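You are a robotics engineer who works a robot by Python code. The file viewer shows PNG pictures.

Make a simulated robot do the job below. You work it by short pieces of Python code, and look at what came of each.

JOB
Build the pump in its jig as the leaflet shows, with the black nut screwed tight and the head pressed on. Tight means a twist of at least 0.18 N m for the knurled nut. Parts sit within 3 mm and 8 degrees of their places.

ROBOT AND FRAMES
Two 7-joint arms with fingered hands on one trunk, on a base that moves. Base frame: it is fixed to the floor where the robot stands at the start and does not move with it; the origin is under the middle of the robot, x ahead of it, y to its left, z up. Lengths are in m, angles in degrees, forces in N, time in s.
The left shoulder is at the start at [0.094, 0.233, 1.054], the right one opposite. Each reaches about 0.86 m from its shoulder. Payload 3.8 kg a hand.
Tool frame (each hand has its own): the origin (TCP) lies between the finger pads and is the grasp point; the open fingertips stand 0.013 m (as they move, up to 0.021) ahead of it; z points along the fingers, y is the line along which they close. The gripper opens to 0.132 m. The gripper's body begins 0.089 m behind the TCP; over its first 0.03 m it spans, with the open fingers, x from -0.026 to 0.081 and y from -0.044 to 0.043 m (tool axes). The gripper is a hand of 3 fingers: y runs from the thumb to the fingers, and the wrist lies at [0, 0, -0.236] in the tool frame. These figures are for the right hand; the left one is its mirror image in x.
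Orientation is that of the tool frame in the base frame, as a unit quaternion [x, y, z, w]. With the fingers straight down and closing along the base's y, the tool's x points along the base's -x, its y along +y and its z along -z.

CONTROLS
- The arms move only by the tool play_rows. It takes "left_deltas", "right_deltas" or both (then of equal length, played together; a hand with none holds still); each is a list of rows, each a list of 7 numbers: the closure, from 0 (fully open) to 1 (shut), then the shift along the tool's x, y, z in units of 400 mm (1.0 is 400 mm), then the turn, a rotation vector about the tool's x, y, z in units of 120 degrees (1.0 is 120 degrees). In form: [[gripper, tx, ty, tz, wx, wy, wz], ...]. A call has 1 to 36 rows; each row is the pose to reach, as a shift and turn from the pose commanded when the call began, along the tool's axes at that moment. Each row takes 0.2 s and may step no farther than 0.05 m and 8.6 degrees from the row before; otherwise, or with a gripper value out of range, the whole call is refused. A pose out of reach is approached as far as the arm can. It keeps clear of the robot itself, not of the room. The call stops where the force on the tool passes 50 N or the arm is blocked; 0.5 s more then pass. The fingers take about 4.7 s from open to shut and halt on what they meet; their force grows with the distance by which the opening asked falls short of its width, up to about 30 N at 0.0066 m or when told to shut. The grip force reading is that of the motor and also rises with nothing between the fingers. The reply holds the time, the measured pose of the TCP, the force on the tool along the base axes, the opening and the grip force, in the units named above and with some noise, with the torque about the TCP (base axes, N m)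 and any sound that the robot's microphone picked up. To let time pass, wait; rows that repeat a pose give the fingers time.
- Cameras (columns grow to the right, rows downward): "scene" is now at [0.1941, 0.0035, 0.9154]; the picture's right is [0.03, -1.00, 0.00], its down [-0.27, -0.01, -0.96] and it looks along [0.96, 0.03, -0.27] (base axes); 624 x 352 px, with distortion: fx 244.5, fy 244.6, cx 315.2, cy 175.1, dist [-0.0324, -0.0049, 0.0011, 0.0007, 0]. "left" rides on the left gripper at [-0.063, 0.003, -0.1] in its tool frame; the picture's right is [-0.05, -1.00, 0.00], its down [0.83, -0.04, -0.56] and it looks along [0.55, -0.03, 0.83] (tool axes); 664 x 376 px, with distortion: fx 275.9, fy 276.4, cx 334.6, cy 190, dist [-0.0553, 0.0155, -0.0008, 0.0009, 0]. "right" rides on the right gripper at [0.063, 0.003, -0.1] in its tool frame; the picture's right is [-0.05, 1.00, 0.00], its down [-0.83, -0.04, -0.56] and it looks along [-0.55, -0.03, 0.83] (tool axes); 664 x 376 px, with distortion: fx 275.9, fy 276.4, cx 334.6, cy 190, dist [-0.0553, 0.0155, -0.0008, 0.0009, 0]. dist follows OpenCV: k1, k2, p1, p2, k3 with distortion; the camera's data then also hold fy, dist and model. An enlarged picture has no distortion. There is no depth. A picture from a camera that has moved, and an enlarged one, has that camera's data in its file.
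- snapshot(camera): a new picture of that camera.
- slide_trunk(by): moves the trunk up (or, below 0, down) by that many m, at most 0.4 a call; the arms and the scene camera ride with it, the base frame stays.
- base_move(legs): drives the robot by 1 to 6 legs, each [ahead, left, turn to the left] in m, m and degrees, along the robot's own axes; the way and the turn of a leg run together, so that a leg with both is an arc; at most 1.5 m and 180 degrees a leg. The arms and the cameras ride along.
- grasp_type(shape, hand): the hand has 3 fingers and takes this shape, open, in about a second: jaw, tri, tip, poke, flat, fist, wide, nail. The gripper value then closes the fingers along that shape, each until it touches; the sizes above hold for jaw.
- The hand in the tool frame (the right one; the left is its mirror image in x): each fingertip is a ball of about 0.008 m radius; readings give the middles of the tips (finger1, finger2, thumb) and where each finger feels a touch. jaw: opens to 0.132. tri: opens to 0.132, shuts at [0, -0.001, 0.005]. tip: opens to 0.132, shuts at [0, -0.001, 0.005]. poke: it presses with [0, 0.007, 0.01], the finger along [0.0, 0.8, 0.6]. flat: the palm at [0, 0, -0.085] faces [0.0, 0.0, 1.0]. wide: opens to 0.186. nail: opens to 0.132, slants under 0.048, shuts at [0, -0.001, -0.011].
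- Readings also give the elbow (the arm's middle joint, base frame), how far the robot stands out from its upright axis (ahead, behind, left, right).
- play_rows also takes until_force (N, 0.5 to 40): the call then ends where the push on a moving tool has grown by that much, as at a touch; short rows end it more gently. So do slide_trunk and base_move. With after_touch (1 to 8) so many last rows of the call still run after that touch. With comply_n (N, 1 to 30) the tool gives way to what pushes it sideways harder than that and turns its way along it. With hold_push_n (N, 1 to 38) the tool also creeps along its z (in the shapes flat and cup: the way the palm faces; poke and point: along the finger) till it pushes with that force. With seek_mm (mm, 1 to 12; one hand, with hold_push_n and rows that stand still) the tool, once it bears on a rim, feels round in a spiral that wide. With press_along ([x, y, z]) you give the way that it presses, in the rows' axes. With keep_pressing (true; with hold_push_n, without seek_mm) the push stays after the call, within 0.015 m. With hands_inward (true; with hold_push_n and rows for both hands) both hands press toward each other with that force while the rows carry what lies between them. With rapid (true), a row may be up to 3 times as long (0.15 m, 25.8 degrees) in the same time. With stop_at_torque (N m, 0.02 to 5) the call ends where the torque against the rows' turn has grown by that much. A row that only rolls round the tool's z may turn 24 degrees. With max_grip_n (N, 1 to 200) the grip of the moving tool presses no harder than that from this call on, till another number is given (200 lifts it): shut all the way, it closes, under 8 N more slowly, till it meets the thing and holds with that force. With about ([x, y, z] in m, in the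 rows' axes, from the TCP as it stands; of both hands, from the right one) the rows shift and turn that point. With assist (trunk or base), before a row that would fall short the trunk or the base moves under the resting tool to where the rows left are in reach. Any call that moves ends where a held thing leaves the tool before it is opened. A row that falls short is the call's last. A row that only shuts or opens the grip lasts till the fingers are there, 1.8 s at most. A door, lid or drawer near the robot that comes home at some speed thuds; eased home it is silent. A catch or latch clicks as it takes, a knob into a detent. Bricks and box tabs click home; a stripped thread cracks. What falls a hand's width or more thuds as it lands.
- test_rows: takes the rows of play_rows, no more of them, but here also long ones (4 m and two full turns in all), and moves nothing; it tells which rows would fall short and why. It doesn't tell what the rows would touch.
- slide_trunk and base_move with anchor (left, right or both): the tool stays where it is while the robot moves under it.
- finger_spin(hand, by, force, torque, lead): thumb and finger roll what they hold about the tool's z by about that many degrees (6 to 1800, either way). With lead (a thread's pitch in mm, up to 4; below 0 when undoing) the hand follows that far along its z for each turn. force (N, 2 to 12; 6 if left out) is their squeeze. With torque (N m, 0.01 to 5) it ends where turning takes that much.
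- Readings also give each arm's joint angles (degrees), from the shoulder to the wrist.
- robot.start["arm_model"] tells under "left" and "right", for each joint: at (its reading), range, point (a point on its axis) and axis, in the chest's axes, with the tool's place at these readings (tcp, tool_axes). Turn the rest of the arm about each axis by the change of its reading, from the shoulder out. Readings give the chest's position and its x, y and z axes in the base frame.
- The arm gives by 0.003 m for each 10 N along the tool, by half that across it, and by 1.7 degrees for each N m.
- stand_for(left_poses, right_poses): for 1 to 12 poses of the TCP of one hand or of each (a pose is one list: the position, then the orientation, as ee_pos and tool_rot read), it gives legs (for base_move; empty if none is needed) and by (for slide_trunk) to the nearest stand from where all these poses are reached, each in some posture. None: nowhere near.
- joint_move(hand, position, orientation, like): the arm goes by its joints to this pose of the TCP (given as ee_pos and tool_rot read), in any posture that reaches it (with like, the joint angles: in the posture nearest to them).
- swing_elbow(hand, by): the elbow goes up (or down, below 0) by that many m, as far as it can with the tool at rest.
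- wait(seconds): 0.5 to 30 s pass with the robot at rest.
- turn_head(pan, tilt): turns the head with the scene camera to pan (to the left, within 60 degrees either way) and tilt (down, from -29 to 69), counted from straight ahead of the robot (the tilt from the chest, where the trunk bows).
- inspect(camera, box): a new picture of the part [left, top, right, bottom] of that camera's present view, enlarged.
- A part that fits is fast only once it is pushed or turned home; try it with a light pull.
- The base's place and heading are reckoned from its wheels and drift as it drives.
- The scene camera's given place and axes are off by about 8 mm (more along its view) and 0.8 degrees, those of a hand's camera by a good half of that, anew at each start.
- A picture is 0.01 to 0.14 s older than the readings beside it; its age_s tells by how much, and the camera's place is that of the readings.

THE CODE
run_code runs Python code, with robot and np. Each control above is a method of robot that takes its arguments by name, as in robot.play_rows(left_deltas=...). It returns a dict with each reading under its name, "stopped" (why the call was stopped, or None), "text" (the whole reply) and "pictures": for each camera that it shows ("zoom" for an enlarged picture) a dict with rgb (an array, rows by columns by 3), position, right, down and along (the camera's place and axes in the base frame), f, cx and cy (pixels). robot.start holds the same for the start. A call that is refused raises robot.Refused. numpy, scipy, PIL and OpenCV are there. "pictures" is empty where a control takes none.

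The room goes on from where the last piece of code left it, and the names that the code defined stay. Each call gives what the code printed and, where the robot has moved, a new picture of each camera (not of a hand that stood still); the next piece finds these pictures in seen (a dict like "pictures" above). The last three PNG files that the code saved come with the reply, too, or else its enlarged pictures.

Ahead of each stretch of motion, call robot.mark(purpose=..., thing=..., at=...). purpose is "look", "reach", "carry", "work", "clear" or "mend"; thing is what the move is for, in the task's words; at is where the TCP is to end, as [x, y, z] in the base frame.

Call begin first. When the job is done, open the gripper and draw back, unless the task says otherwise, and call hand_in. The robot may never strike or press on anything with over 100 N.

Request:
begin()

```text
The code runs in /workdir/runs/start0.
t: 0.0
left_ee_pos: [0.4779, 0.1389, 1.0544]
left_tool_rot: [0.0, 1.0, -0.001, 0.0]
left_contact_force: [-0.5, 0.1, -1.1]
left_ft_torque: [0.03, -0.05, 0.01]
left_finger_gap: 0.1319
left_grasp_force: 0.1
left_shape: jaw
left_fingertips: [[-0.012, 0.0744, 0.0053], [0.0114, 0.0744, 0.0047], [-0.0002, -0.0749, 0.0036]]
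left_joint angles: [128.5, 61.0, -56.2, 95.7, -69.5, 115.2, -19.0]
left_elbow: [0.3638, 0.3826, 1.1522]
right_ee_pos: [0.3367, -0.1553, 1.0617]
right_tool_rot: [0.001, 1.0, 0.0, 0.0]
right_contact_force: [1.2, -0.1, -0.8]
right_ft_torque: [0.04, -0.02, 0.02]
right_finger_gap: 0.1316
right_grasp_force: 0.0
right_shape: jaw
right_fingertips: [[0.0119, 0.0741, 0.0054], [-0.0129, 0.0735, 0.0047], [-0.0007, -0.0751, 0.0044]]
right_joint angles: [125.9, 68.4, -41.5, 121.8, 128.7, -115.2, 5.5]
right_elbow: [0.3386, -0.4219, 1.1559]
trunk travel left (down, up): [-0.345, 0.137]
robot x, y, heading: [-0.0024, 0.0053, -0.2]
stands out: [0.565, 0.28, 0.453, 0.493]
chest position: [0.0481, 0.0003, 1.0439]
chest axes: [[0.8705, 0.0, -0.4922], [0.0, 1.0, 0.0], [0.4922, 0.0, 0.8705]]
head pan, tilt: [1.9, 15.7]
at 0 s; pictures: scene, right, left
```

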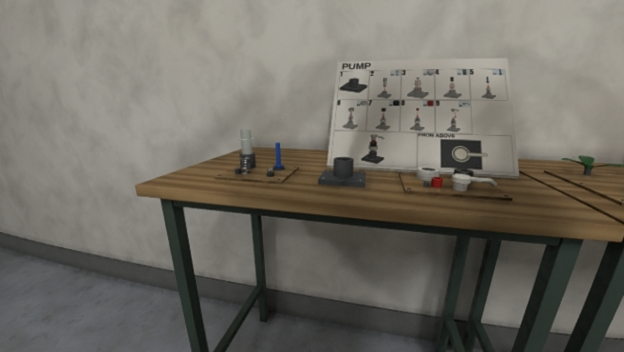

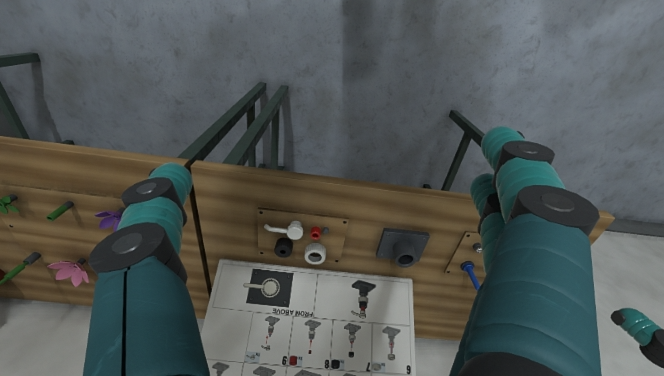

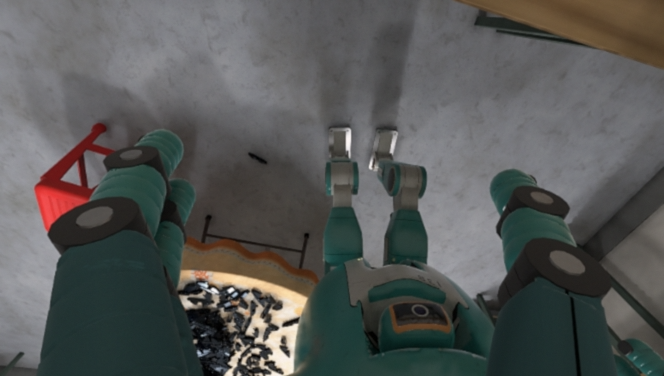

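```python
from PIL import Image
import cv2
def save(p,name): Image.fromarray(p['rgb']).save(name)
r=robot.inspect(camera='scene',box=[325,52,525,180]); save(r['pictures']['zoom'],'a.png'); print(r['text'])
print({k:(v if k!='rgb' else v.shape) for k,v in r['pictures']['zoom'].items()})
r=robot.inspect(camera='scene',box=[205,120,315,190]); save(r['pictures']['zoom'],'b.png')
r=robot.inspect(camera='scene',box=[400,145,510,210]); save(r['pictures']['zoom'],'c.png')
print(robot.start.keys())
print(robot.start['arm_model'])
```

```text
2.62 times; it has an f, cx and cy of its own
{'position': array([0.1941, 0.0035, 0.9154]), 'right': array([ 0.0337, -0.9994,  0.    ]), 'down': array([-0.2707, -0.0091, -0.9626]), 'along': array([ 0.9621,  0.0325, -0.2709]), 'f': 641.8, 'cx': 12.2, 'cy': 337.4, 'age_s': 0.049, 'rgb': (350, 624, 3)}
dict_keys(['stopped', 'text', 't', 'left_ee_pos', 'left_tool_rot', 'left_contact_force', 'left_ft_torque', 'left_finger_gap', 'left_grasp_force', 'left_shape', 'left_fingertips', 'left_joint angles', 'left_elbow', 'right_ee_pos', 'right_tool_rot', 'right_contact_force', 'right_ft_torque', 'right_finger_gap', 'right_grasp_force', 'right_shape', 'right_fingertips', 'right_joint angles', 'right_elbow', 'trunk travel left (down, up)', 'robot x, y, heading', 'stands out', 'chest position', 'chest axes', 'head pan, tilt', 'pictures', 'arm_model'])
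{'left': {'at': [128.47, 60.97, -56.16, 95.68, -69.5, 115.16, -18.99], 'range': [[-66.0, 170.0], [-23.0, 147.0], [-147.0, 147.0], [2.0, 144.0], [-164.0, 164.0], [-115.0, 115.0], [-172.0, 172.0]], 'point': [[0.02, 0.1739, 0.0], [0.036, 0.2331, 0.0316], [0.0906, 0.2842, 0.0929], [0.2213, 0.3796, 0.253], [0.2427, 0.3113, 0.3225], [0.2523, 0.1381, 0.4268], [0.2793, 0.1381, 0.3789]], 'axis': [[0.0, -0.9553, -0.2955], [-0.6221, -0.2314, 0.748], [-0.5653, -0.5283, -0.6335], [0.8184, -0.2627, -0.5111], [-0.0472, 0.8557, -0.5153], [0.823, 0.3257, 0.4653], [-0.4922, 0.0002, 0.8705]], 'slides': [False, False, False, False, False, False, False], 'tcp': [0.3686, 0.1381, 0.221], 'tool_axes': [[-0.8705, -0.0003, -0.4922], [-0.0002, 1.0, -0.0003], [0.4922, -0.0002, -0.8705]]}, 'right': {'at': [125.93, 68.43, -41.52, 121.83, 128.72, -115.17, 5.52], 'range': [[-66.0, 170.0], [-23.0, 147.0], [-147.0, 147.0], [2.0, 144.0], [-164.0, 164.0], [-115.0, 115.0], [-172.0, 172.0]], 'point': [[0.02, -0.1739, 0.0], [0.0365, -0.2333, 0.0309], [0.0855, -0.2949, 0.0871], [0.1993, -0.4189, 0.2404], [0.1846, -0.3387, 0.2979], [0.1269, -0.1564, 0.3642], [0.154, -0.1564, 0.3163]], 'axis': [[0.0, -0.9553, 0.2955], [0.5868, -0.2393, -0.7736], [0.5069, -0.6365, 0.5814], [-0.8618, -0.3904, 0.324], [-0.285, 0.9008, 0.3275], [0.8665, 0.096, 0.4898], [0.4921, 0.0002, -0.8705]], 'slides': [False, False, False, False, False, False, False], 'tcp': [0.2433, -0.1564, 0.1584], 'tool_axes': [[-0.8705, 0.0002, -0.4921], [0.0001, 1.0, 0.0002], [0.4921, 0.0002, -0.8705]]}}
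at 0 s; pictures: a.png, b.png, c.png
```

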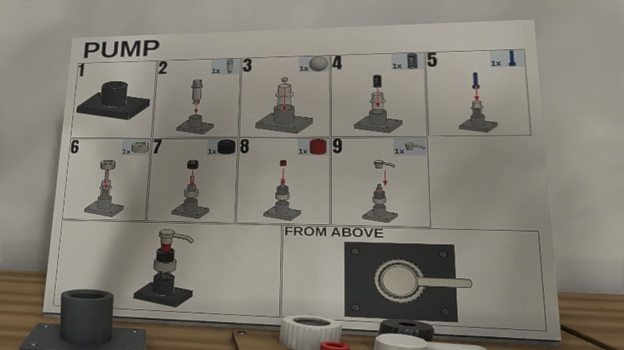

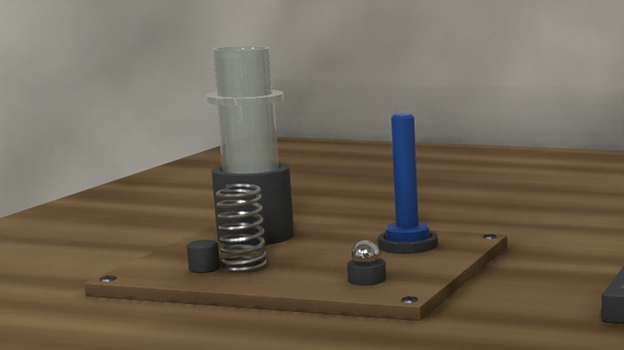

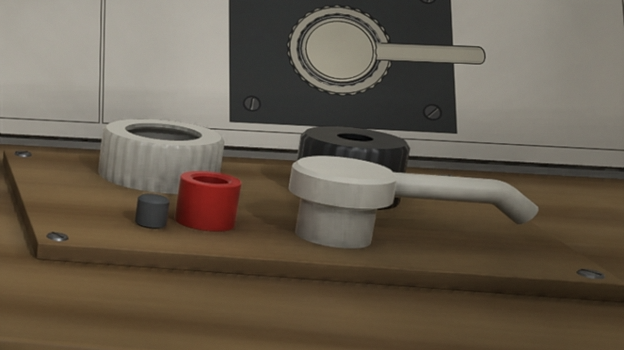

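```python
def zoom(cam,box,name=None):
    r=robot.inspect(camera=cam,box=[int(b) for b in box]); p=r['pictures']['zoom']
    if name: save(p,name)
    return p
ims=[zoom('scene',b)['rgb'] for b in ([335,66,405,104],[400,66,470,104],[450,64,520,102],[332,97,402,135],[400,97,470,135],[340,128,410,168])]
print([i.shape for i in ims])
ims=[cv2.resize(i,(624,340)) for i in ims]
Image.fromarray(np.vstack([np.hstack(ims[0:2]),np.hstack(ims[2:4]),np.hstack(ims[4:6])])).save('a.png')
zoom('right',[240,190,380,275],'b.png')
zoom('right',[200,255,420,376],'c.png')
```

```text
[(350, 624, 3), (350, 624, 3), (350, 624, 3), (350, 624, 3), (350, 624, 3), (350, 624, 3)]
at 0 s; pictures: a.png, b.png, c.png
```

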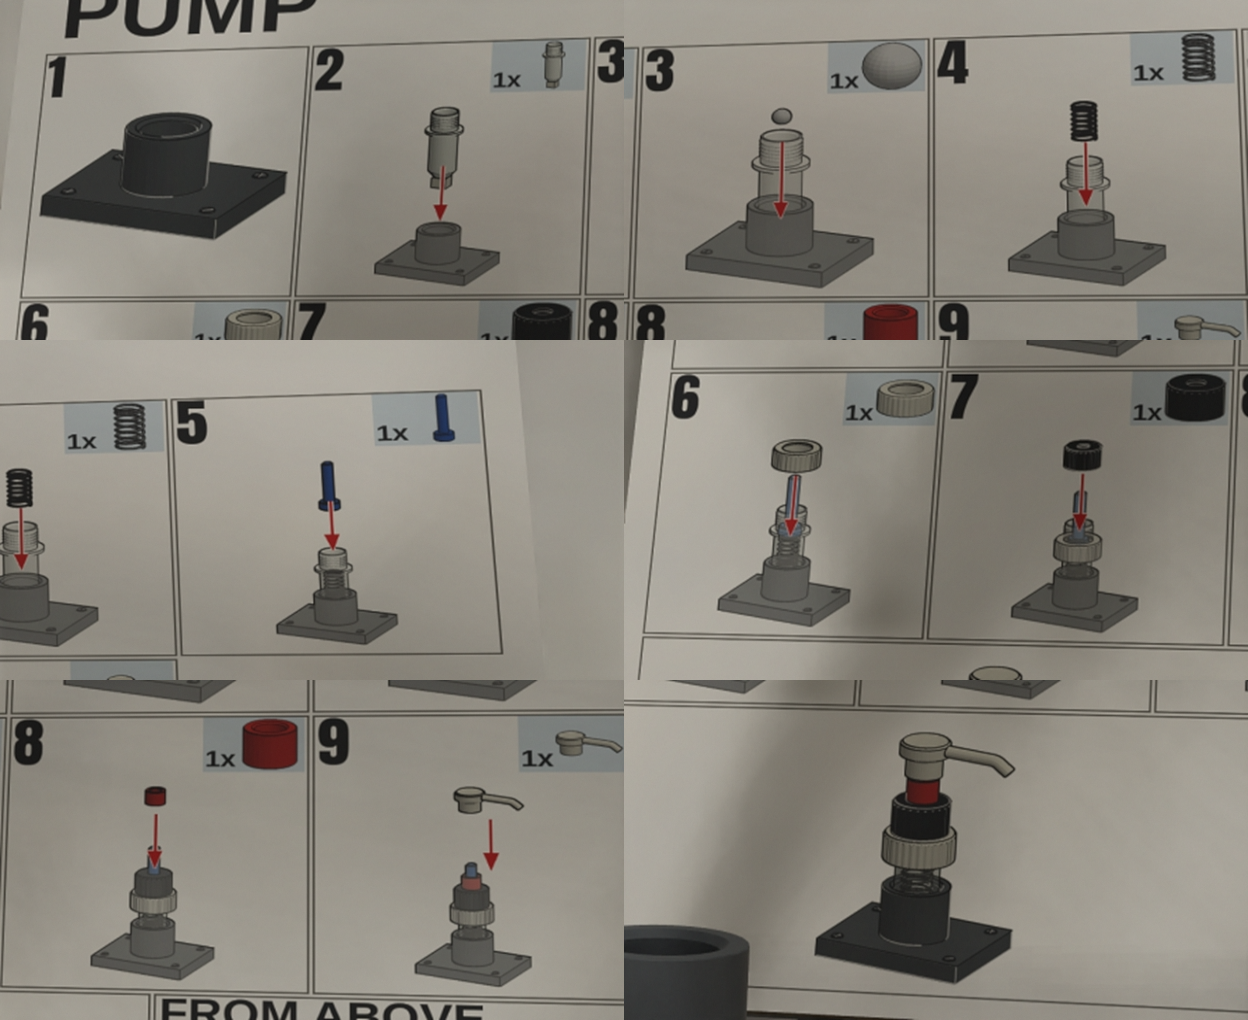

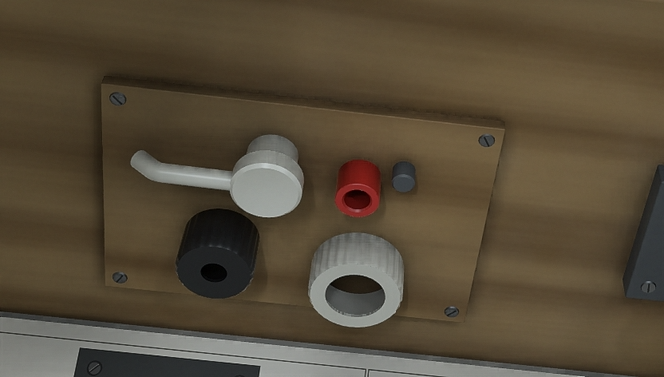

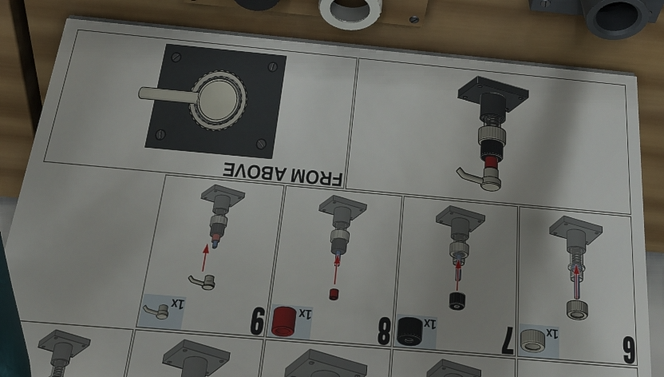

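```python
ims=[zoom('scene',b)['rgb'] for b in ([370,68,404,100],[315,148,375,192],[225,125,270,180],[430,135,495,172])]
ims=[cv2.resize(i,(624,350)) for i in ims]
Image.fromarray(np.vstack([np.hstack(ims[0:2]),np.hstack(ims[2:4])])).save('a.png')
pj=zoom('right',[368,220,438,275],'b.png')
zoom('right',[430,215,520,300],'c.png')
print({k:v for k,v in pj.items() if k!='rgb'})
for c,p in robot.start['pictures'].items(): print(c,{k:v for k,v in p.items() if k!='rgb'})
```

```text
{'position': array([ 0.2742, -0.1538,  1.1622]), 'right': array([ 0.0518,  0.9986, -0.0012]), 'down': array([ 0.8304, -0.0424,  0.5556]), 'along': array([ 0.5548, -0.0298, -0.8315]), 'f': 1857.4, 'cx': -132.7, 'cy': -202.0, 'age_s': 0.031}
scene {'position': array([0.1941, 0.0035, 0.9154]), 'right': array([ 0.0337, -0.9994,  0.    ]), 'down': array([-0.2707, -0.0091, -0.9626]), 'along': array([ 0.9621,  0.0325, -0.2709]), 'f': 244.5, 'cx': 315.2, 'cy': 175.1, 'fy': 244.6, 'dist': array([-0.0324, -0.0049,  0.0011,  0.0007,  0.    ]), 'model': 'radial', 'age_s': 0.049}
right {'position': array([ 0.2742, -0.1538,  1.1622]), 'right': array([ 0.0518,  0.9986, -0.0012]), 'down': array([ 0.8304, -0.0424,  0.5556]), 'along': array([ 0.5548, -0.0298, -0.8315]), 'f': 275.9, 'cx': 334.6, 'cy': 190.0, 'fy': 276.4, 'dist': array([-0.0553,  0.0155, -0.0008,  0.0009,  0.    ]), 'model': 'radial', 'age_s': 0.031}
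left {'position': array([0.5412, 0.1414, 1.1556]), 'right': array([ 0.0526, -0.9986, -0.0011]), 'down': array([-0.8307, -0.0444,  0.555 ]), 'along': array([-0.5542, -0.0283, -0.8318]), 'f': 275.9, 'cx': 334.6, 'cy': 190.0, 'fy': 276.4, 'dist': array([-0.0553,  0.0155, -0.0008,  0.0009,  0.    ]), 'model': 'radial', 'age_s': 0.03}
at 0 s; pictures: a.png, b.png, c.png
```

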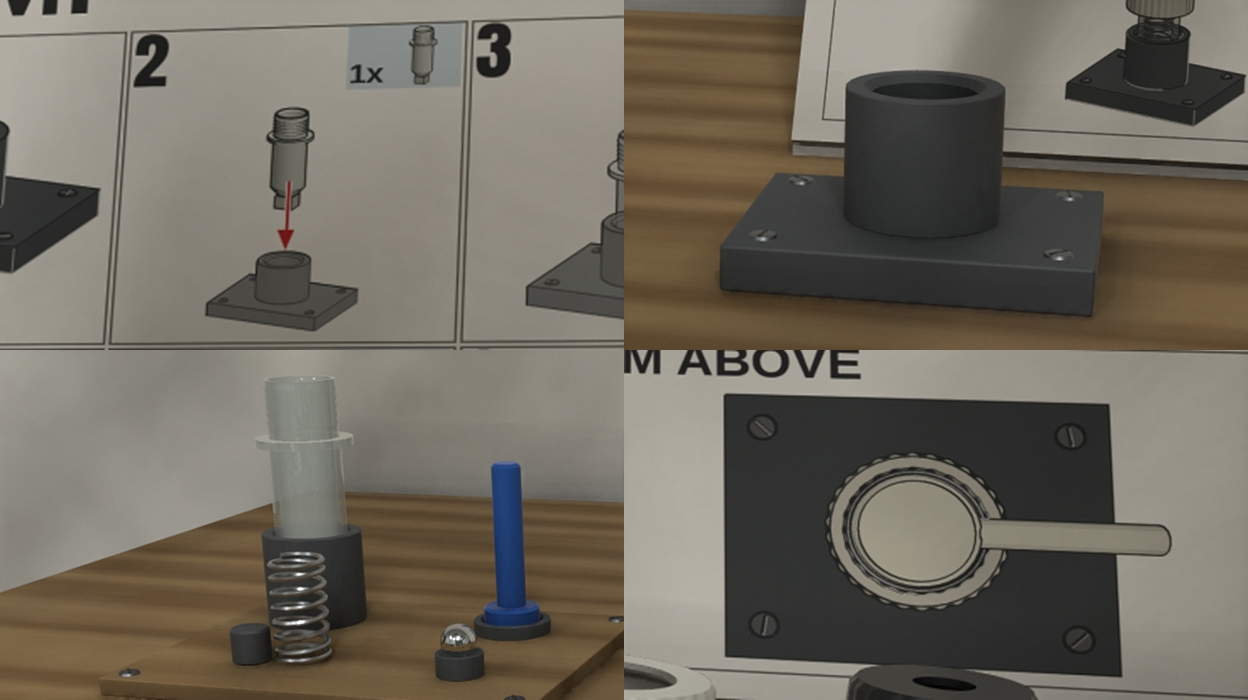

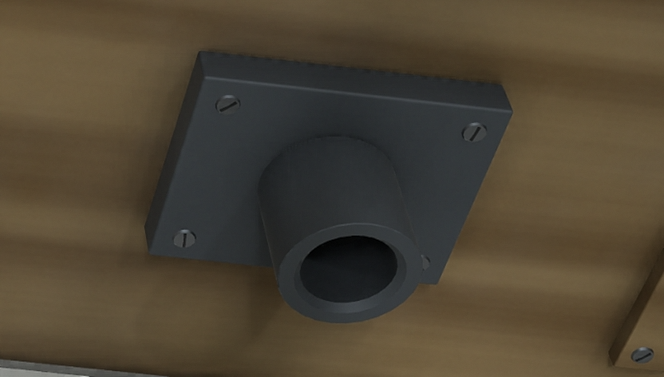

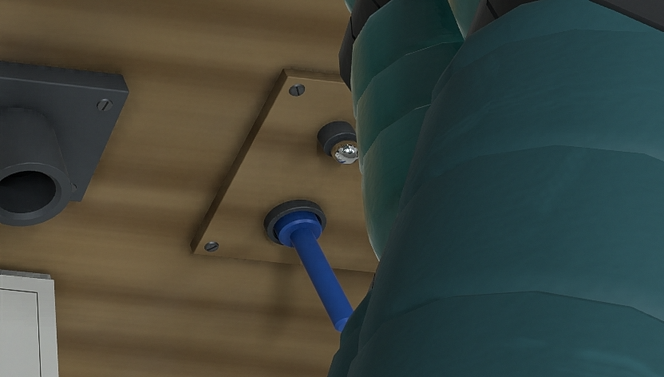

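```python
from scipy.spatial.transform import Rotation as Rot
np.set_printoptions(precision=4,suppress=True,linewidth=150)
def ray(p,u,v):
    if 'dist' in p and p.get('dist') is not None:
        K=np.array([[p['f'],0,p['cx']],[0,p.get('fy',p['f']),p['cy']],[0,0,1]])
        x,y=cv2.undistortPoints(np.array([[[u,v]]],float),K,np.array(p['dist'],float))[0,0]
    else:
        x=(u-p['cx'])/p['f']; y=(v-p['cy'])/p['f']
    d=np.array(p['right'])*x+np.array(p['down'])*y+np.array(p['along'])
    return np.array(p['position']),d/np.linalg.norm(d)
def proj(p,X):
    X=np.atleast_2d(X)-p['position']
    c=np.stack([X@p['right'],X@p['down'],X@p['along']],1)
    if 'dist' in p and p.get('dist') is not None:
        K=np.array([[p['f'],0,p['cx']],[0,p.get('fy',p['f']),p['cy']],[0,0,1]])
        return cv2.projectPoints(c,np.zeros(3),np.zeros(3),K,np.array(p['dist'],float))[0][:,0]
    return c[:,:2]/c[:,2:]*p['f']+[p['cx'],p['cy']]
def tri(*rays):
    A=np.zeros((3,3));b=np.zeros(3)
    for o,d in rays:
        M=np.eye(3)-np.outer(d,d);A+=M;b+=M@o
    X=np.linalg.solve(A,b)
    return X,[float(np.linalg.norm(np.cross(X-o,d))) for o,d in rays]
def onz(p,u,v,z):
    o,d=ray(p,u,v); return o+d*(z-o[2])/d[2]
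sj=zoom('scene',[315,148,375,192],'a.png')
sr=zoom('scene',[400,145,510,210]); sl=zoom('scene',[205,120,315,190])
rr=zoom('right',[240,190,380,275]); rl=zoom('right',[430,215,520,300])
print(sj['rgb'].shape)
pairs={'jigFL':(sj,(139,235),pj,(474,132)),'jigFR':(sj,(434,254),pj,(228,104)),'jigBR':(sj,(445,196),pj,(184,239)),'jigtop':(sj,(301,87),pj,(348,272)),
'rtFL':(sr,(57,237),rr,(487,141)),'rtFR':(sr,(590,273),rr,(117,98)),'rtBL':(sr,(23,154),rr,(451,312)),
'red':(sr,(210,179),rr,(357,199)),'white':(sr,(163,131),rr,(355,294)),'black':(sr,(354,137),rr,(214,271)),'head':(sr,(343,168),rr,(266,189)),
'ltFR':(sl,(409,299),rl,(296,90)),'ltBR':(sl,(489,236),rl,(211,246)),'ball':(sl,(365,252),rl,(346,152)),'pistop':(sl,(403,115),rl,(347,324))}
for k,(a,ua,b,ub) in pairs.items(): print(k,*tri(ray(a,*ua),ray(b,*ub)))
```

```text
(350, 624, 3)
jigFL [0.6528 0.0004 0.7799] [0.0031928415473125547, 0.003192841547312516]
jigFR [ 0.6386 -0.0697  0.78  ] [0.0031226055148530184, 0.0031226055148529607]
jigBR [ 0.6916 -0.0799  0.7802] [0.002857338909557489, 0.0028573389095574715]
jigtop [ 0.6713 -0.04    0.8132] [0.0035496135033681107, 0.0035496135033681645]
rtFL [ 0.6073 -0.1505  0.7737] [0.002561514593499464, 0.0025615145934995086]
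rtFR [ 0.5753 -0.3011  0.7752] [0.001986240586279769, 0.001986240586279748]
rtBL [ 0.7097 -0.1705  0.7747] [0.002555736722211898, 0.0025557367222119425]
red [ 0.6223 -0.2056  0.79  ] [0.0026948475799730785, 0.0026948475799731357]
white [ 0.6753 -0.211   0.7935] [0.0027550703064689337, 0.002755070306468821]
black [ 0.6537 -0.2696  0.7974] [0.0024630675026534312, 0.0024630675026533454]
head [ 0.6071 -0.2406  0.7987] [0.0027294776854066313, 0.002729477685406444]
ltFR [0.6537 0.0875 0.7739] [0.0035169388952457055, 0.0035169388952457402]
ltBR [0.7565 0.0675 0.7748] [0.003141854654729097, 0.0031418546547291146]
ball [0.6811 0.1106 0.7861] [0.0032586243769172516, 0.0032586243769172287]
pistop [0.7364 0.1027 0.8356] [0.003173636122669998, 0.0031736361226700352]
at 0 s; pictures: a.png
```

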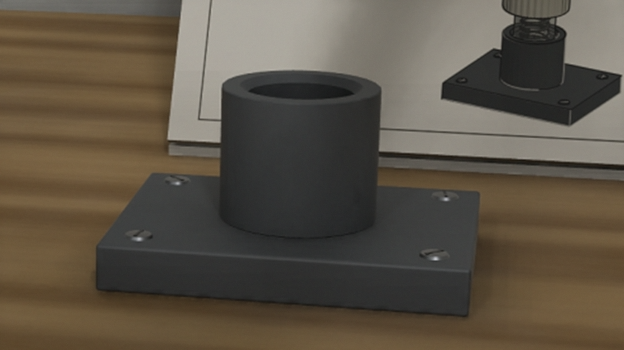

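```python
S0=robot.start['pictures']['scene'];R0=robot.start['pictures']['right'];L0=robot.start['pictures']['left']
zt=0.768
for uv in [(136,185),(380,205),(600,226)]: print('edge',onz(S0,*uv,zt))
for uv in [(195,167),(400,194),(612,222)]: print('edgeR',onz(R0,*uv,zt))
for uv in [(219,261),(413,279)]: print('leaf bottom',onz(R0,*uv,zt))
sa=zoom('scene',[325,52,525,180]); rc=zoom('right',[200,255,420,376])
print('leaf 7/8 line',tri(ray(sa,237,138),ray(rc,390,342)))
print('leaf jig screw',tri(ray(sa,355,252),ray(rc,261,144)))
print('leaf frame corner',tri(ray(sa,545,331),ray(rc,83,28)))
for uv in [(340,128),(386,130),(340,160)]: print('feet',onz(L0,*uv,0.03))
print('body base',onz(sl,254,232,0.774),'spring base',onz(sl,244,265,0.774),'post',onz(sl,204,268,0.774))
q=lambda yaw: list((Rot.from_euler('z',yaw,degrees=True)*Rot.from_quat([0,1,0,0])).as_quat())
Lp=[[0.76,0.185,0.86]+q(-11.3),[0.76,0.185,0.95]+q(-11.3),[0.68,0.11,0.785]+q(-11.3),[0.671,-0.04,0.95]+q(-11.3),[0.671,-0.04,0.86]+q(-11.3)]
Rp=[[0.675,-0.21,0.785]+q(-11.3),[0.607,-0.24,0.79]+q(-11.3),[0.671,-0.04,0.97]+q(-11.3),[0.671,-0.04,0.85]+q(-11.3)]
r=robot.stand_for(left_poses=Lp,right_poses=Rp);print(r['text'])
```

```text
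edge [0.6342 0.3745 0.768 ]
edge [ 0.5497 -0.0852  0.768 ]
edge [ 0.4826 -0.3657  0.768 ]
edgeR [ 0.48  -0.396  0.768]
edgeR [ 0.5514 -0.0548  0.768 ]
edgeR [0.64   0.3668 0.768 ]
leaf bottom [ 0.7047 -0.4212  0.768 ]
leaf bottom [ 0.7827 -0.0068  0.768 ]
leaf 7/8 line (array([ 0.8277, -0.1896,  0.9302]), [0.004902769409836755, 0.004902769409836714])
leaf jig screw (array([ 0.7582, -0.2766,  0.8351]), [0.0023447788593855545, 0.002344778859385658])
leaf frame corner (array([ 0.6952, -0.3998,  0.7832]), [0.0007773531341715915, 0.0007773531341715286])
feet [0.11   0.0968 0.03  ]
feet [ 0.1119 -0.1011  0.03  ]
feet [-0.043   0.0871  0.03  ]
body base [0.7708 0.1884 0.774 ] spring base [0.709  0.1742 0.774 ] post [0.7034 0.1903 0.774 ]
legs: [[0.225, 0.0, 0.0]]
by: 0.0
at 0 s; pictures: scene, 024_zoom.png, 025_zoom.png
```

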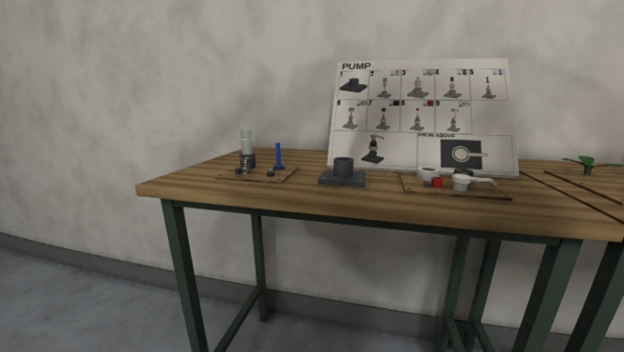

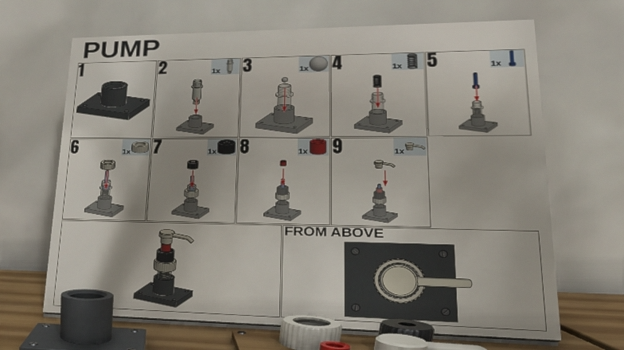

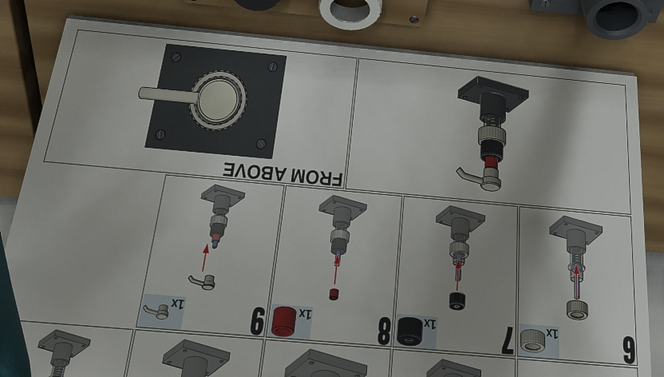

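```python
robot.mark(purpose='reach',thing='pump body',at=[0.746,0.087,1.054])
r=robot.base_move(legs=[[0.247,0.0655,-11.3]]);print(r['text']);last=r
```

```text
t: 2.2
left_ee_pos: [0.7451, 0.0783, 1.0549]
left_tool_rot: [0.103, 0.995, 0.0, 0.0]
left_contact_force: [0.6, 0.0, 0.0]
left_ft_torque: [0.01, 0.01, 0.01]
left_finger_gap: 0.1319
left_grasp_force: 0.0
left_shape: jaw
left_fingertips: [[-0.012, 0.0744, 0.0053], [0.0114, 0.0744, 0.0047], [-0.0002, -0.0749, 0.0036]]
left_joint angles: [128.5, 61.0, -56.2, 95.7, -69.5, 115.2, -19.0]
left_elbow: [0.6839, 0.3394, 1.1551]
right_ee_pos: [0.5484, -0.1807, 1.0617]
right_tool_rot: [0.103, 0.995, 0.0, 0.001]
right_contact_force: [0.3, 0.3, 0.0]
right_ft_torque: [-0.01, 0.02, -0.02]
right_finger_gap: 0.1316
right_grasp_force: 0.1
right_shape: jaw
right_fingertips: [[0.0119, 0.0741, 0.0054], [-0.0129, 0.0735, 0.0047], [-0.0007, -0.0751, 0.0044]]
right_joint angles: [125.9, 68.4, -41.5, 121.8, 128.7, -115.2, 5.5]
right_elbow: [0.4947, -0.4364, 1.1537]
trunk travel left (down, up): [-0.345, 0.137]
robot x, y, heading: [0.2489, 0.0452, -11.6]
stands out: [0.565, 0.28, 0.453, 0.493]
chest position: [0.2963, 0.031, 1.0444]
chest axes: [[0.852, -0.1773, -0.4927], [0.2037, 0.979, -0.0002], [0.4824, -0.1002, 0.8702]]
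head pan, tilt: [1.9, 15.7]
at 2 s; pictures: scene, right, left
```

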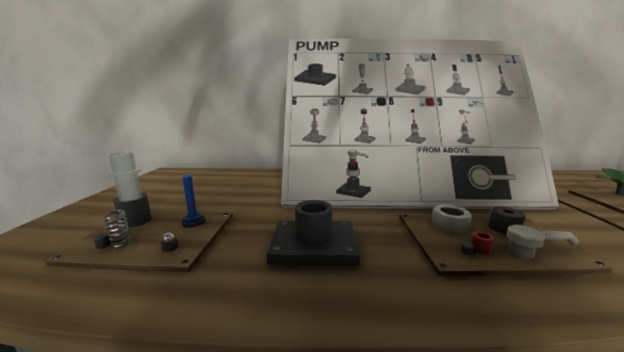

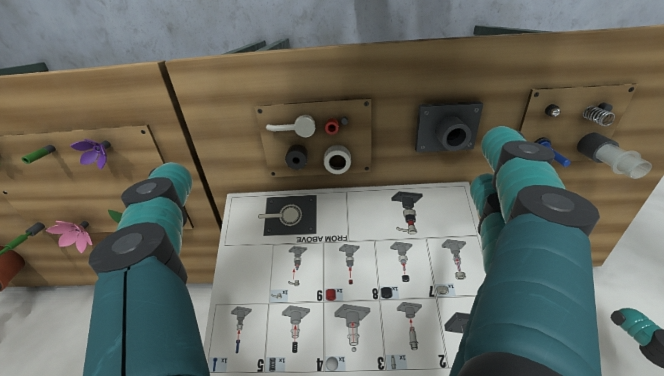

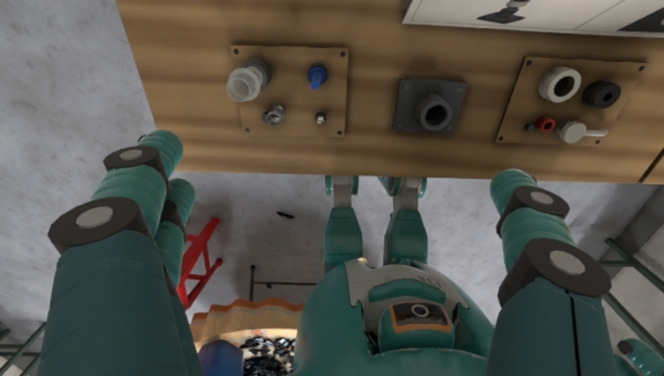

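```python
cur=dict(seen)
pl=zoom('left',[215,35,365,145],'a.png')
pj=zoom('left',[385,72,475,140],'b.png')
ps=zoom('scene',[45,145,245,275],'c.png')
```

```text
at 2 s; pictures: a.png, b.png, c.png
```

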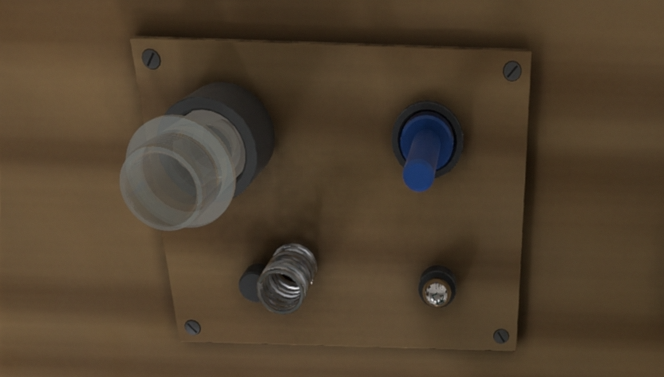

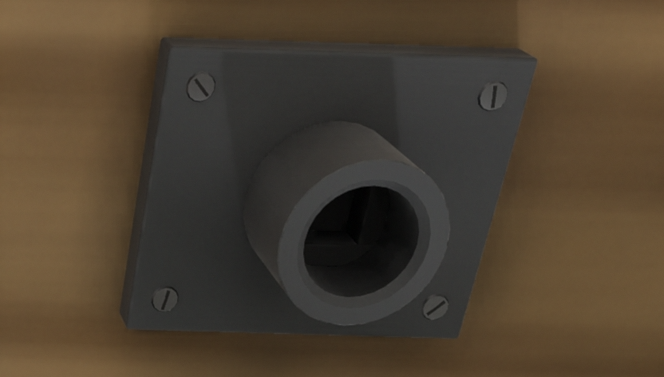

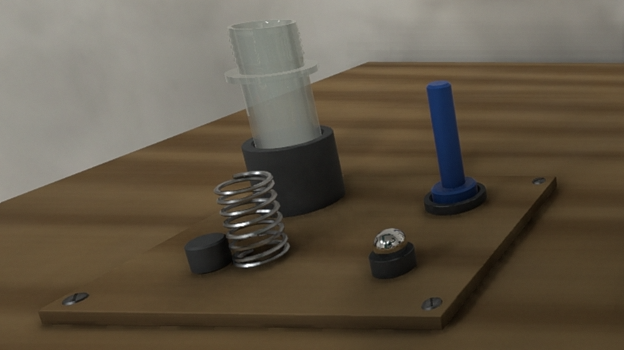

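```python
def gam(im,g=0.5,k=1.0): return (np.clip((im/255.)*k,0,1)**g*255).astype(np.uint8)
ims=[zoom('left',[420,103,452,130])['rgb'].astype(float) for i in range(4)]
Image.fromarray(gam(np.mean(ims,0),0.6,5)).save('a.png')
SZ={'scene':(624,352),'left':(664,376),'right':(664,376)}
def zat(cam,uv,w):
    W,H=SZ[cam]; h=w*H/W
    l=int(round(np.clip(uv[0]-w/2,0,W-w))); t=int(round(np.clip(uv[1]-h/2,0,H-h)))
    return zoom(cam,[l,t,l+w,min(H,t+int(round(h)))])
scr0={'left':{'lBL':(235,51),'lBR':(343,54),'lFL':(247,130),'lFR':(339,133),'jBL':(405,87),'jBR':(459,89),'jFL':(399,126),'jFR':(448,127),'rBL':(528,62),'rBR':(641,68),'rFL':(502,138),'rFR':(597,141)},
'right':{'lFR':(536,95),'lFL':(631,89),'jFL':(476,109),'jFR':(427,113),'jBR':(423,147),'jBL':(470,143),'rFL':(366,102),'rFR':(260,110),'rBL':(367,167),'rBR':(273,173)},
'scene':{'lFL':(56,258),'lFR':(184,261),'lBR':(226,214),'jFL':(277,249),'jFR':(350,250),'jBL':(284,223),'jBR':(345,224),'rBL':(407,215),'rFL':(443,265),'rFR':(596,264)}}
def montage(tiles,n):
    while len(tiles)%n: tiles.append(np.zeros_like(tiles[0]))
    return np.vstack([np.hstack(tiles[i:i+n]) for i in range(0,len(tiles),n)])
def crop(im,c,s):
    M=np.float32([[1,0,s/2-round(c[0])],[0,1,s/2-round(c[1])]])
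    return cv2.warpAffine(im,M,(s,s),flags=cv2.INTER_NEAREST)
Z0={};tiles=[]
for cam,d in scr0.items():
    for k,uv in d.items():
        p=zat(cam,uv,100); o,dd=ray(cur[cam],*uv); c=proj(p,o+dd)[0]; Z0[cam,k]=(p,c)
        t=cv2.resize(crop(p['rgb'],c,80),(160,160)); cv2.putText(t,cam[0]+k,(2,12),0,0.45,(255,255,0)); tiles.append(t)
Image.fromarray(gam(montage(tiles,8),0.7)).save('b.png')
print(p['f'])
```

```text
1221.3
at 2 s; pictures: a.png, b.png
```

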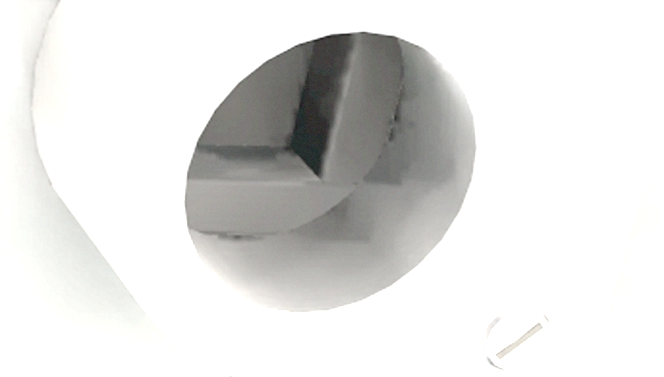

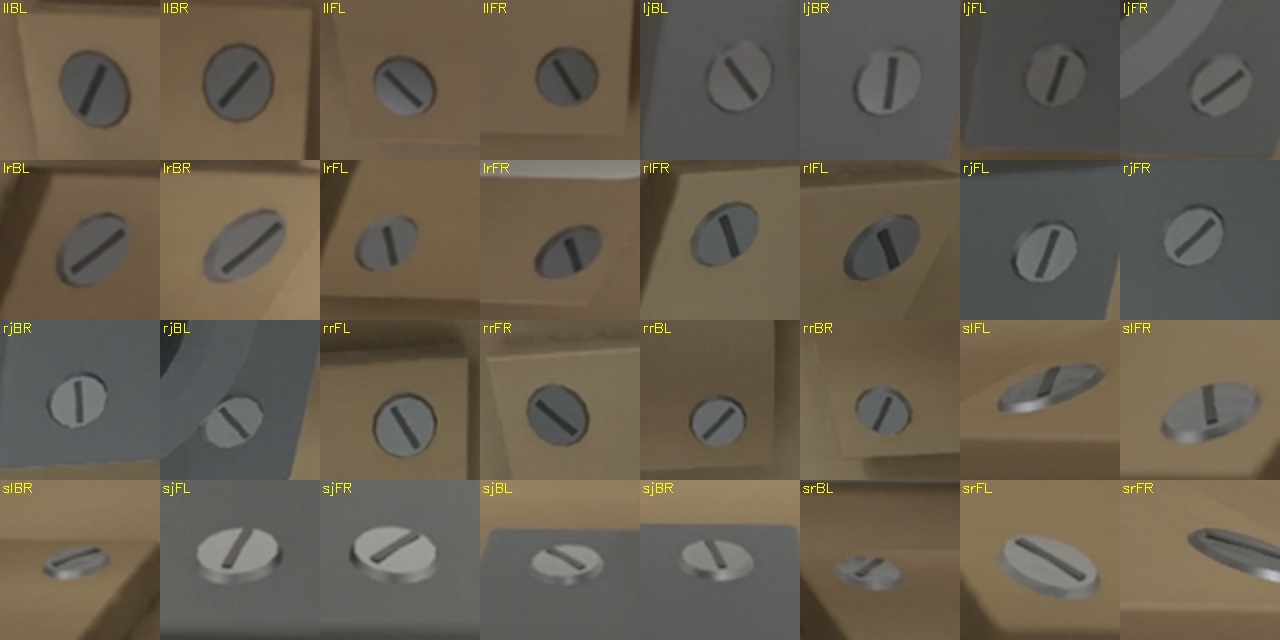

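```python
from scipy.optimize import least_squares
mc=[(93,90),(238,85),(405,89),(567,80),(741,79),(891,82),(1057,79),(1223,87),(98,252),(252,248),(391,246),(574,255),(729,236),(888,249),(1048,254),(1195,238),(79,402),(235,423),(406,427),(557,417),(719,423),(883,413),(1049,382),(1210,405),(76,558),(237,549),(395,547),(566,559),(716,554),(868,567),(1050,559),None]
def meta(p): return {k:v for k,v in p.items() if k!='rgb'}
OBS=[]
def addm(Z,mc,stop,n=8):
    for i,((cam,k),(p,c)) in enumerate(Z.items()):
        if mc[i] is None: continue
        u=(mc[i][0]-160*(i%n)+0.5)/2-0.5-40+round(c[0]); v=(mc[i][1]-160*(i//n)+0.5)/2-0.5-40+round(c[1])
        OBS.append((cam,stop,meta(p),k,np.array([u,v])))
addm(Z0,mc,0)
CAL={c:np.zeros(6) for c in SZ}
def cor(p,cam,x=None):
    x=CAL[cam] if x is None else x
    B=np.stack([p['right'],p['down'],p['along']],1)
    q=dict(p); q['position']=p['position']+B@x[:3]; B2=B@Rot.from_rotvec(x[3:]).as_matrix()
    q['right'],q['down'],q['along']=B2.T
    return q
PT={}; EXTRA=[]; DS={}
def BA(verbose=True):
    names=sorted({o[3] for o in OBS}); stops=sorted({(o[0],o[1]) for o in OBS}); cams=list(SZ)
    for k in names:
        if k not in PT: PT[k]=tri(*[ray(cor(o[2],o[0]),*o[4]) for o in OBS if o[3]==k])[0]
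    x0=np.concatenate([np.concatenate([CAL[c] for c in cams]),np.concatenate([PT[k] for k in names]),np.concatenate([DS.get(s,np.zeros(6)) for s in stops])])
    def un(x):
        C={c:x[6*i:6*i+6] for i,c in enumerate(cams)}; P={k:x[18+3*i:21+3*i] for i,k in enumerate(names)}
        n=18+3*len(names); D={s:x[n+6*i:n+6*i+6] for i,s in enumerate(stops)}; return C,P,D
    def f(x):
        C,P,D=un(x); R=[]
        for cam,s,p,k,uv in OBS: R.append((proj(cor(p,cam,C[cam]+D[cam,s]),P[k])[0]-uv)/0.8)
        for c in cams: R.append(C[c]/(np.r_[.005,.005,.008,[np.radians(.5)]*3]*(1 if c=='scene' else .55)))
        for s in stops: R.append(D[s]/np.r_[[.0003]*3,[np.radians(.06)]*3])
        for g in ('lr','j'):
            z=np.array([P[k][2] for k in names if k[0] in g and len(k)==3]); R.append((z-z.mean())/.0001)
        for e in EXTRA: R.append(e(C,P,D))
        return np.concatenate(R)
    s=least_squares(f,x0,x_scale=0.001); C,P,D=un(s.x); CAL.update(C); PT.update(P); DS.update(D)
    sd=np.sqrt(np.diag(np.linalg.inv(s.jac.T@s.jac))); Cs,Ps,_=un(sd)
    print('rms px',np.sqrt(np.mean(s.fun[:2*len(OBS)]**2))*.8,'max',np.abs(s.fun[:2*len(OBS)]).max()*.8,'cost',s.cost)
    if verbose:
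        for c in cams: print(c,C[c][:3]*1000,np.degrees(C[c][3:]),'sd',Cs[c][:3]*1000)
        for k in names: print(k,P[k],Ps[k]*1000)
    return s
BA()
for (cam,k),(p,c) in list(Z0.items())[:3]: print(p['position'],p['along'])
print(cur['left']['position'],cur['left']['along'])
```

```text
rms px 0.20331179865395363 max 0.5841329196728111 cost 6.933234408881844
scene [5.7672 2.7264 0.1693] [-0.2718 -0.4241 -0.0452] sd [1.9805 3.0391 2.6902]
left [ 0.0218 -0.6647  1.9396] [-0.0195 -0.4154  0.1351] sd [2.3074 2.3366 2.9074]
right [ 1.7663  0.9292 -3.9423] [ 0.1872 -0.1779 -0.3526] sd [2.3353 2.2275 2.7933]
jBL [ 0.7066 -0.0079  0.7771] [2.3687 1.9626 3.6572]
jBR [ 0.6933 -0.0784  0.777 ] [2.3292 1.9763 3.6561]
jFL [0.6537 0.002  0.777 ] [2.2571 1.9614 3.6552]
jFR [ 0.6404 -0.0685  0.777 ] [2.2448 1.9384 3.6551]
lBL [0.783  0.2028 0.7711] [2.8234 3.0987 3.7056]
lBR [0.7577 0.0696 0.7711] [2.5974 2.2338 3.7068]
lFL [0.6791 0.2224 0.7711] [2.4429 3.234  3.7052]
lFR [0.6539 0.0892 0.771 ] [2.2937 2.3045 3.703 ]
rBL [ 0.7125 -0.1691  0.7711] [2.4192 2.3557 3.7044]
rBR [ 0.6836 -0.3214  0.7711] [2.4619 3.4695 3.7041]
rFL [ 0.6088 -0.1496  0.7711] [2.2811 2.2118 3.7036]
rFR [ 0.58   -0.3018  0.7711] [2.4559 3.2812 3.7085]
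[0.8081 0.0707 1.1549] [-0.5488  0.0827 -0.8319]
[0.8081 0.0707 1.1549] [-0.5488  0.0827 -0.8319]
[0.8081 0.0707 1.1549] [-0.5488  0.0827 -0.8319]
[0.8081 0.0707 1.1549] [-0.5488  0.0827 -0.8319]
at 2 s; pictures: none, as the robot has not moved
```

```python
def pose(r,h): return np.array(r[h+'_ee_pos']),Rot.from_quat(r[h+'_tool_rot'])
def tips(r,h):
    p,R=pose(r,h); return p+R.apply(np.array(r[h+'_fingertips']))
def poly(im,uv,col,closed=True):
    cv2.polylines(im,[np.round(np.clip(uv,-5000,5000)*16).astype(np.int32)],closed,col,1,cv2.LINE_AA,4)
th=np.linspace(0,2*np.pi,72,endpoint=False)
def sph(p,X,r):
    d=X-p['position'];L=np.linalg.norm(d);d/=L;a=np.cross(d,[0.3,0.2,1]);a/=np.linalg.norm(a);b=np.cross(d,a)
    rr=r/np.sqrt(1-(r/L)**2)
    return proj(p,X+rr*(np.outer(np.cos(th),a)+np.outer(np.sin(th),b)))
def circ(p,X,r): return proj(p,np.array(X)+r*np.stack([np.cos(th),np.sin(th),0*th],1))
tiles=[];FZ={}
for cam,uv in [('left',(160,175)),('left',(515,195)),('right',(170,190)),('right',(500,170))]:
    p=zat(cam,uv,200); im=gam(p['rgb'],0.7).copy(); q=cor(p,cam); FZ[cam,uv]=p
    for X in tips(last,cam): poly(im,sph(q,X,.008),(255,255,0)); poly(im,sph(p,X,.008),(255,0,0))
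    tiles.append(im)
Image.fromarray(montage(tiles,2)).save('a.png')
print(last['left_tool_rot'],last['left_ee_pos'])
```

```text
[0.103, 0.995, 0.0, 0.0] [0.7451, 0.0783, 1.0549]
at 2 s; pictures: a.png
```

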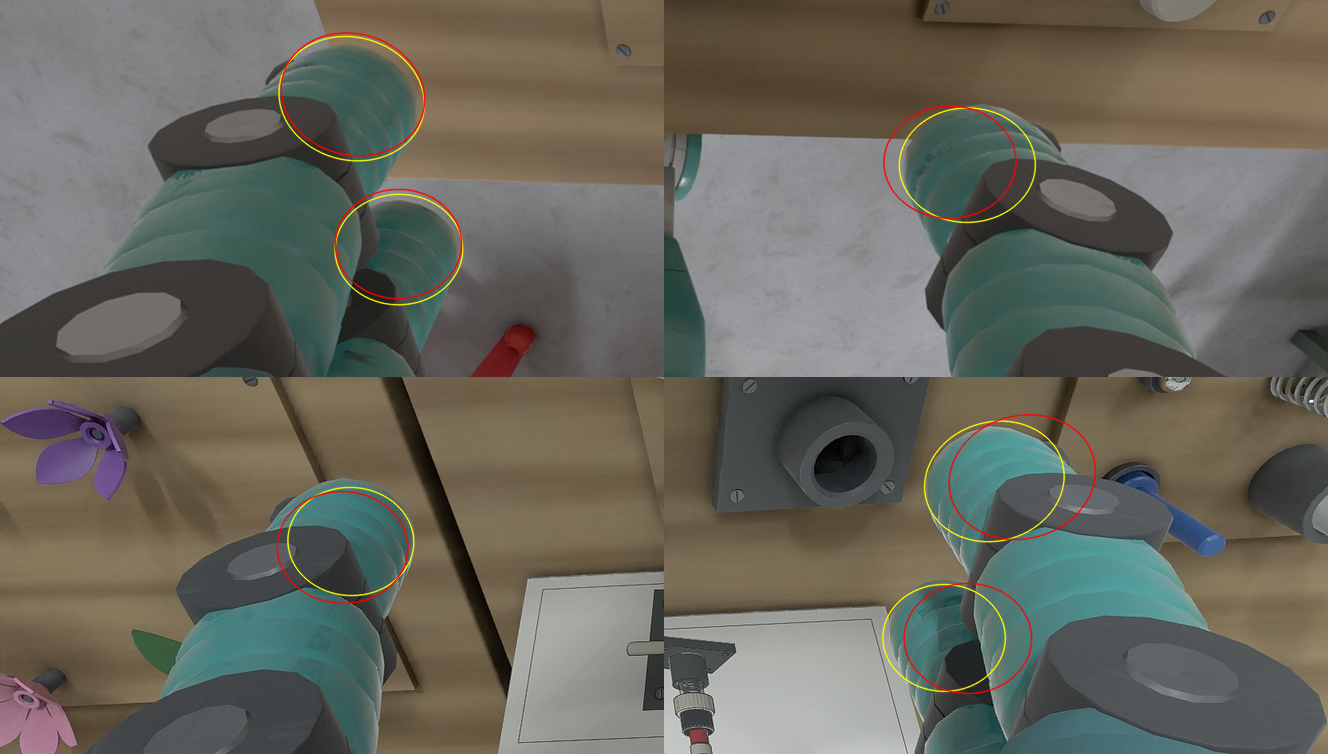

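```python
cl=cor(pl,'left');cs=cor(ps,'scene')
for k,a,b in [('bodytop',(160,188),(263,25)),('springtop',(282,289),(245,181)),('ball',(437,292),(390,244)),('pistop',(418,176),(439,83))]:
    print(k,*tri(ray(cl,*a),ray(cs,*b)))
J=np.mean([PT[k] for k in ('jBL','jBR','jFL','jFR')],0);print('J',J)
d=PT['lFL']-PT['rFR'];YAW=np.degrees(np.arctan2(d[1],d[0]))-90;print('yaw',YAW)
U=np.array([np.cos(np.radians(YAW)),np.sin(np.radians(YAW)),0]);V=np.array([-U[1],U[0],0]);Zv=np.array([0,0,1.])
def snap(cam):
    cur[cam]=robot.snapshot(camera=cam)['pictures'][cam]; return cur[cam]
def look(cam,X,size):
    "zoom on the point X so that size (m) fits the height; returns corrected picture"
    q=cor(cur[cam],cam); X=np.array(X,float); uv=sph(q,X,size/2); lo=uv.min(0);hi=uv.max(0)
    W,H=SZ[cam]; w=int(min(W,max(hi[0]-lo[0],(hi[1]-lo[1])*W/H,60)))
    return cor(zat(cam,(lo+hi)/2,w),cam)
def rect(p,X,a,b,w,h,s,g=0.7,grid=True,lab=(0,0)):
    "warp onto plane through X, a to the right, b up; w,h in mm; s px per mm"
    xs=(np.arange(int(w*s))-w*s/2)/s/1000; ys=-(np.arange(int(h*s))-h*s/2)/s/1000
    G=np.array(X)+xs[None,:,None]*a+ys[:,None,None]*b
    uv=proj(p,G.reshape(-1,3)).reshape(len(ys),len(xs),2).astype(np.float32)
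    im=gam(cv2.remap(p['rgb'],uv[...,0],uv[...,1],cv2.INTER_CUBIC),g).copy()
    if grid:
        for m in range(-int(w/2)//5*5,int(w/2)+1,5):
            x=int(round(w*s/2+m*s)); cv2.line(im,(x,0),(x,8),(255,255,0),1)
            if m%10==0: cv2.putText(im,str(m),(x-8,20),0,0.38,(255,255,0))
        for m in range(int(lab[1]-h/2)//5*5,int(lab[1]+h/2)+1,5):
            y=int(round(h*s/2-(m-lab[1])*s)); cv2.line(im,(0,y),(8,y),(255,255,0),1)
            if m%10==0: cv2.putText(im,str(m),(10,y+4),0,0.38,(255,255,0))
        im[::6,int(w*s/2)]=(255,255,0); im[int(h*s/2),::6]=(255,255,0)
    return im
def side(cam,X,w,h,s=6,g=0.7,p=None):
    X=np.array(X,float); p=p or look(cam,X,max(w,h)/1000*1.05)
    d=X-p['position'];d[2]=0;d/=np.linalg.norm(d);a=np.cross(d,Zv)
    return rect(p,X,a,Zv,w,h,s,g,lab=(0,X[2]*1000))
def top(cam,X,w,s=6,g=0.7,p=None):
    X=np.array(X,float); p=p or look(cam,X,w/1000*1.1)
    return rect(p,X,-V,U,w,w,s,g)
def sv(im,n): Image.fromarray(im).save(n)
```

```text
bodytop [0.754  0.182  0.8594] [3.779601393958577e-05, 3.779601393958922e-05]
springtop [0.7    0.1695 0.8049] [0.00048357104236842986, 0.00048357104236833987]
ball [0.6816 0.1122 0.7814] [9.295006549877247e-05, 9.295006549877856e-05]
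pistop [0.7392 0.1053 0.8321] [0.0001059038673642867, 0.00010590386736422636]
J [ 0.6735 -0.0382  0.7771]
yaw -10.713046880717101
at 2 s; pictures: none, as the robot has not moved
```

```python
BODY=np.array([0.754,0.182,0]);SPR=np.array([0.700,0.1695,0]);BALL=np.array([0.6816,0.1122,0]);PIS=np.array([0.7392,0.1053,0]);J0=J*[1,1,0]
sv(np.hstack([side('scene',X+.815*Zv,w,110,6) for X,w in((BODY,50),(SPR,40),(BALL,30),(PIS,40),(J0,50))]),'a.png')
pr=cor(zoom('right',[245,92,385,182],'b.png'),'right'); sr=cor(zoom('scene',[420,185,590,281],'c.png'),'scene')
```

```text
at 2 s; pictures: a.png, b.png, c.png
```

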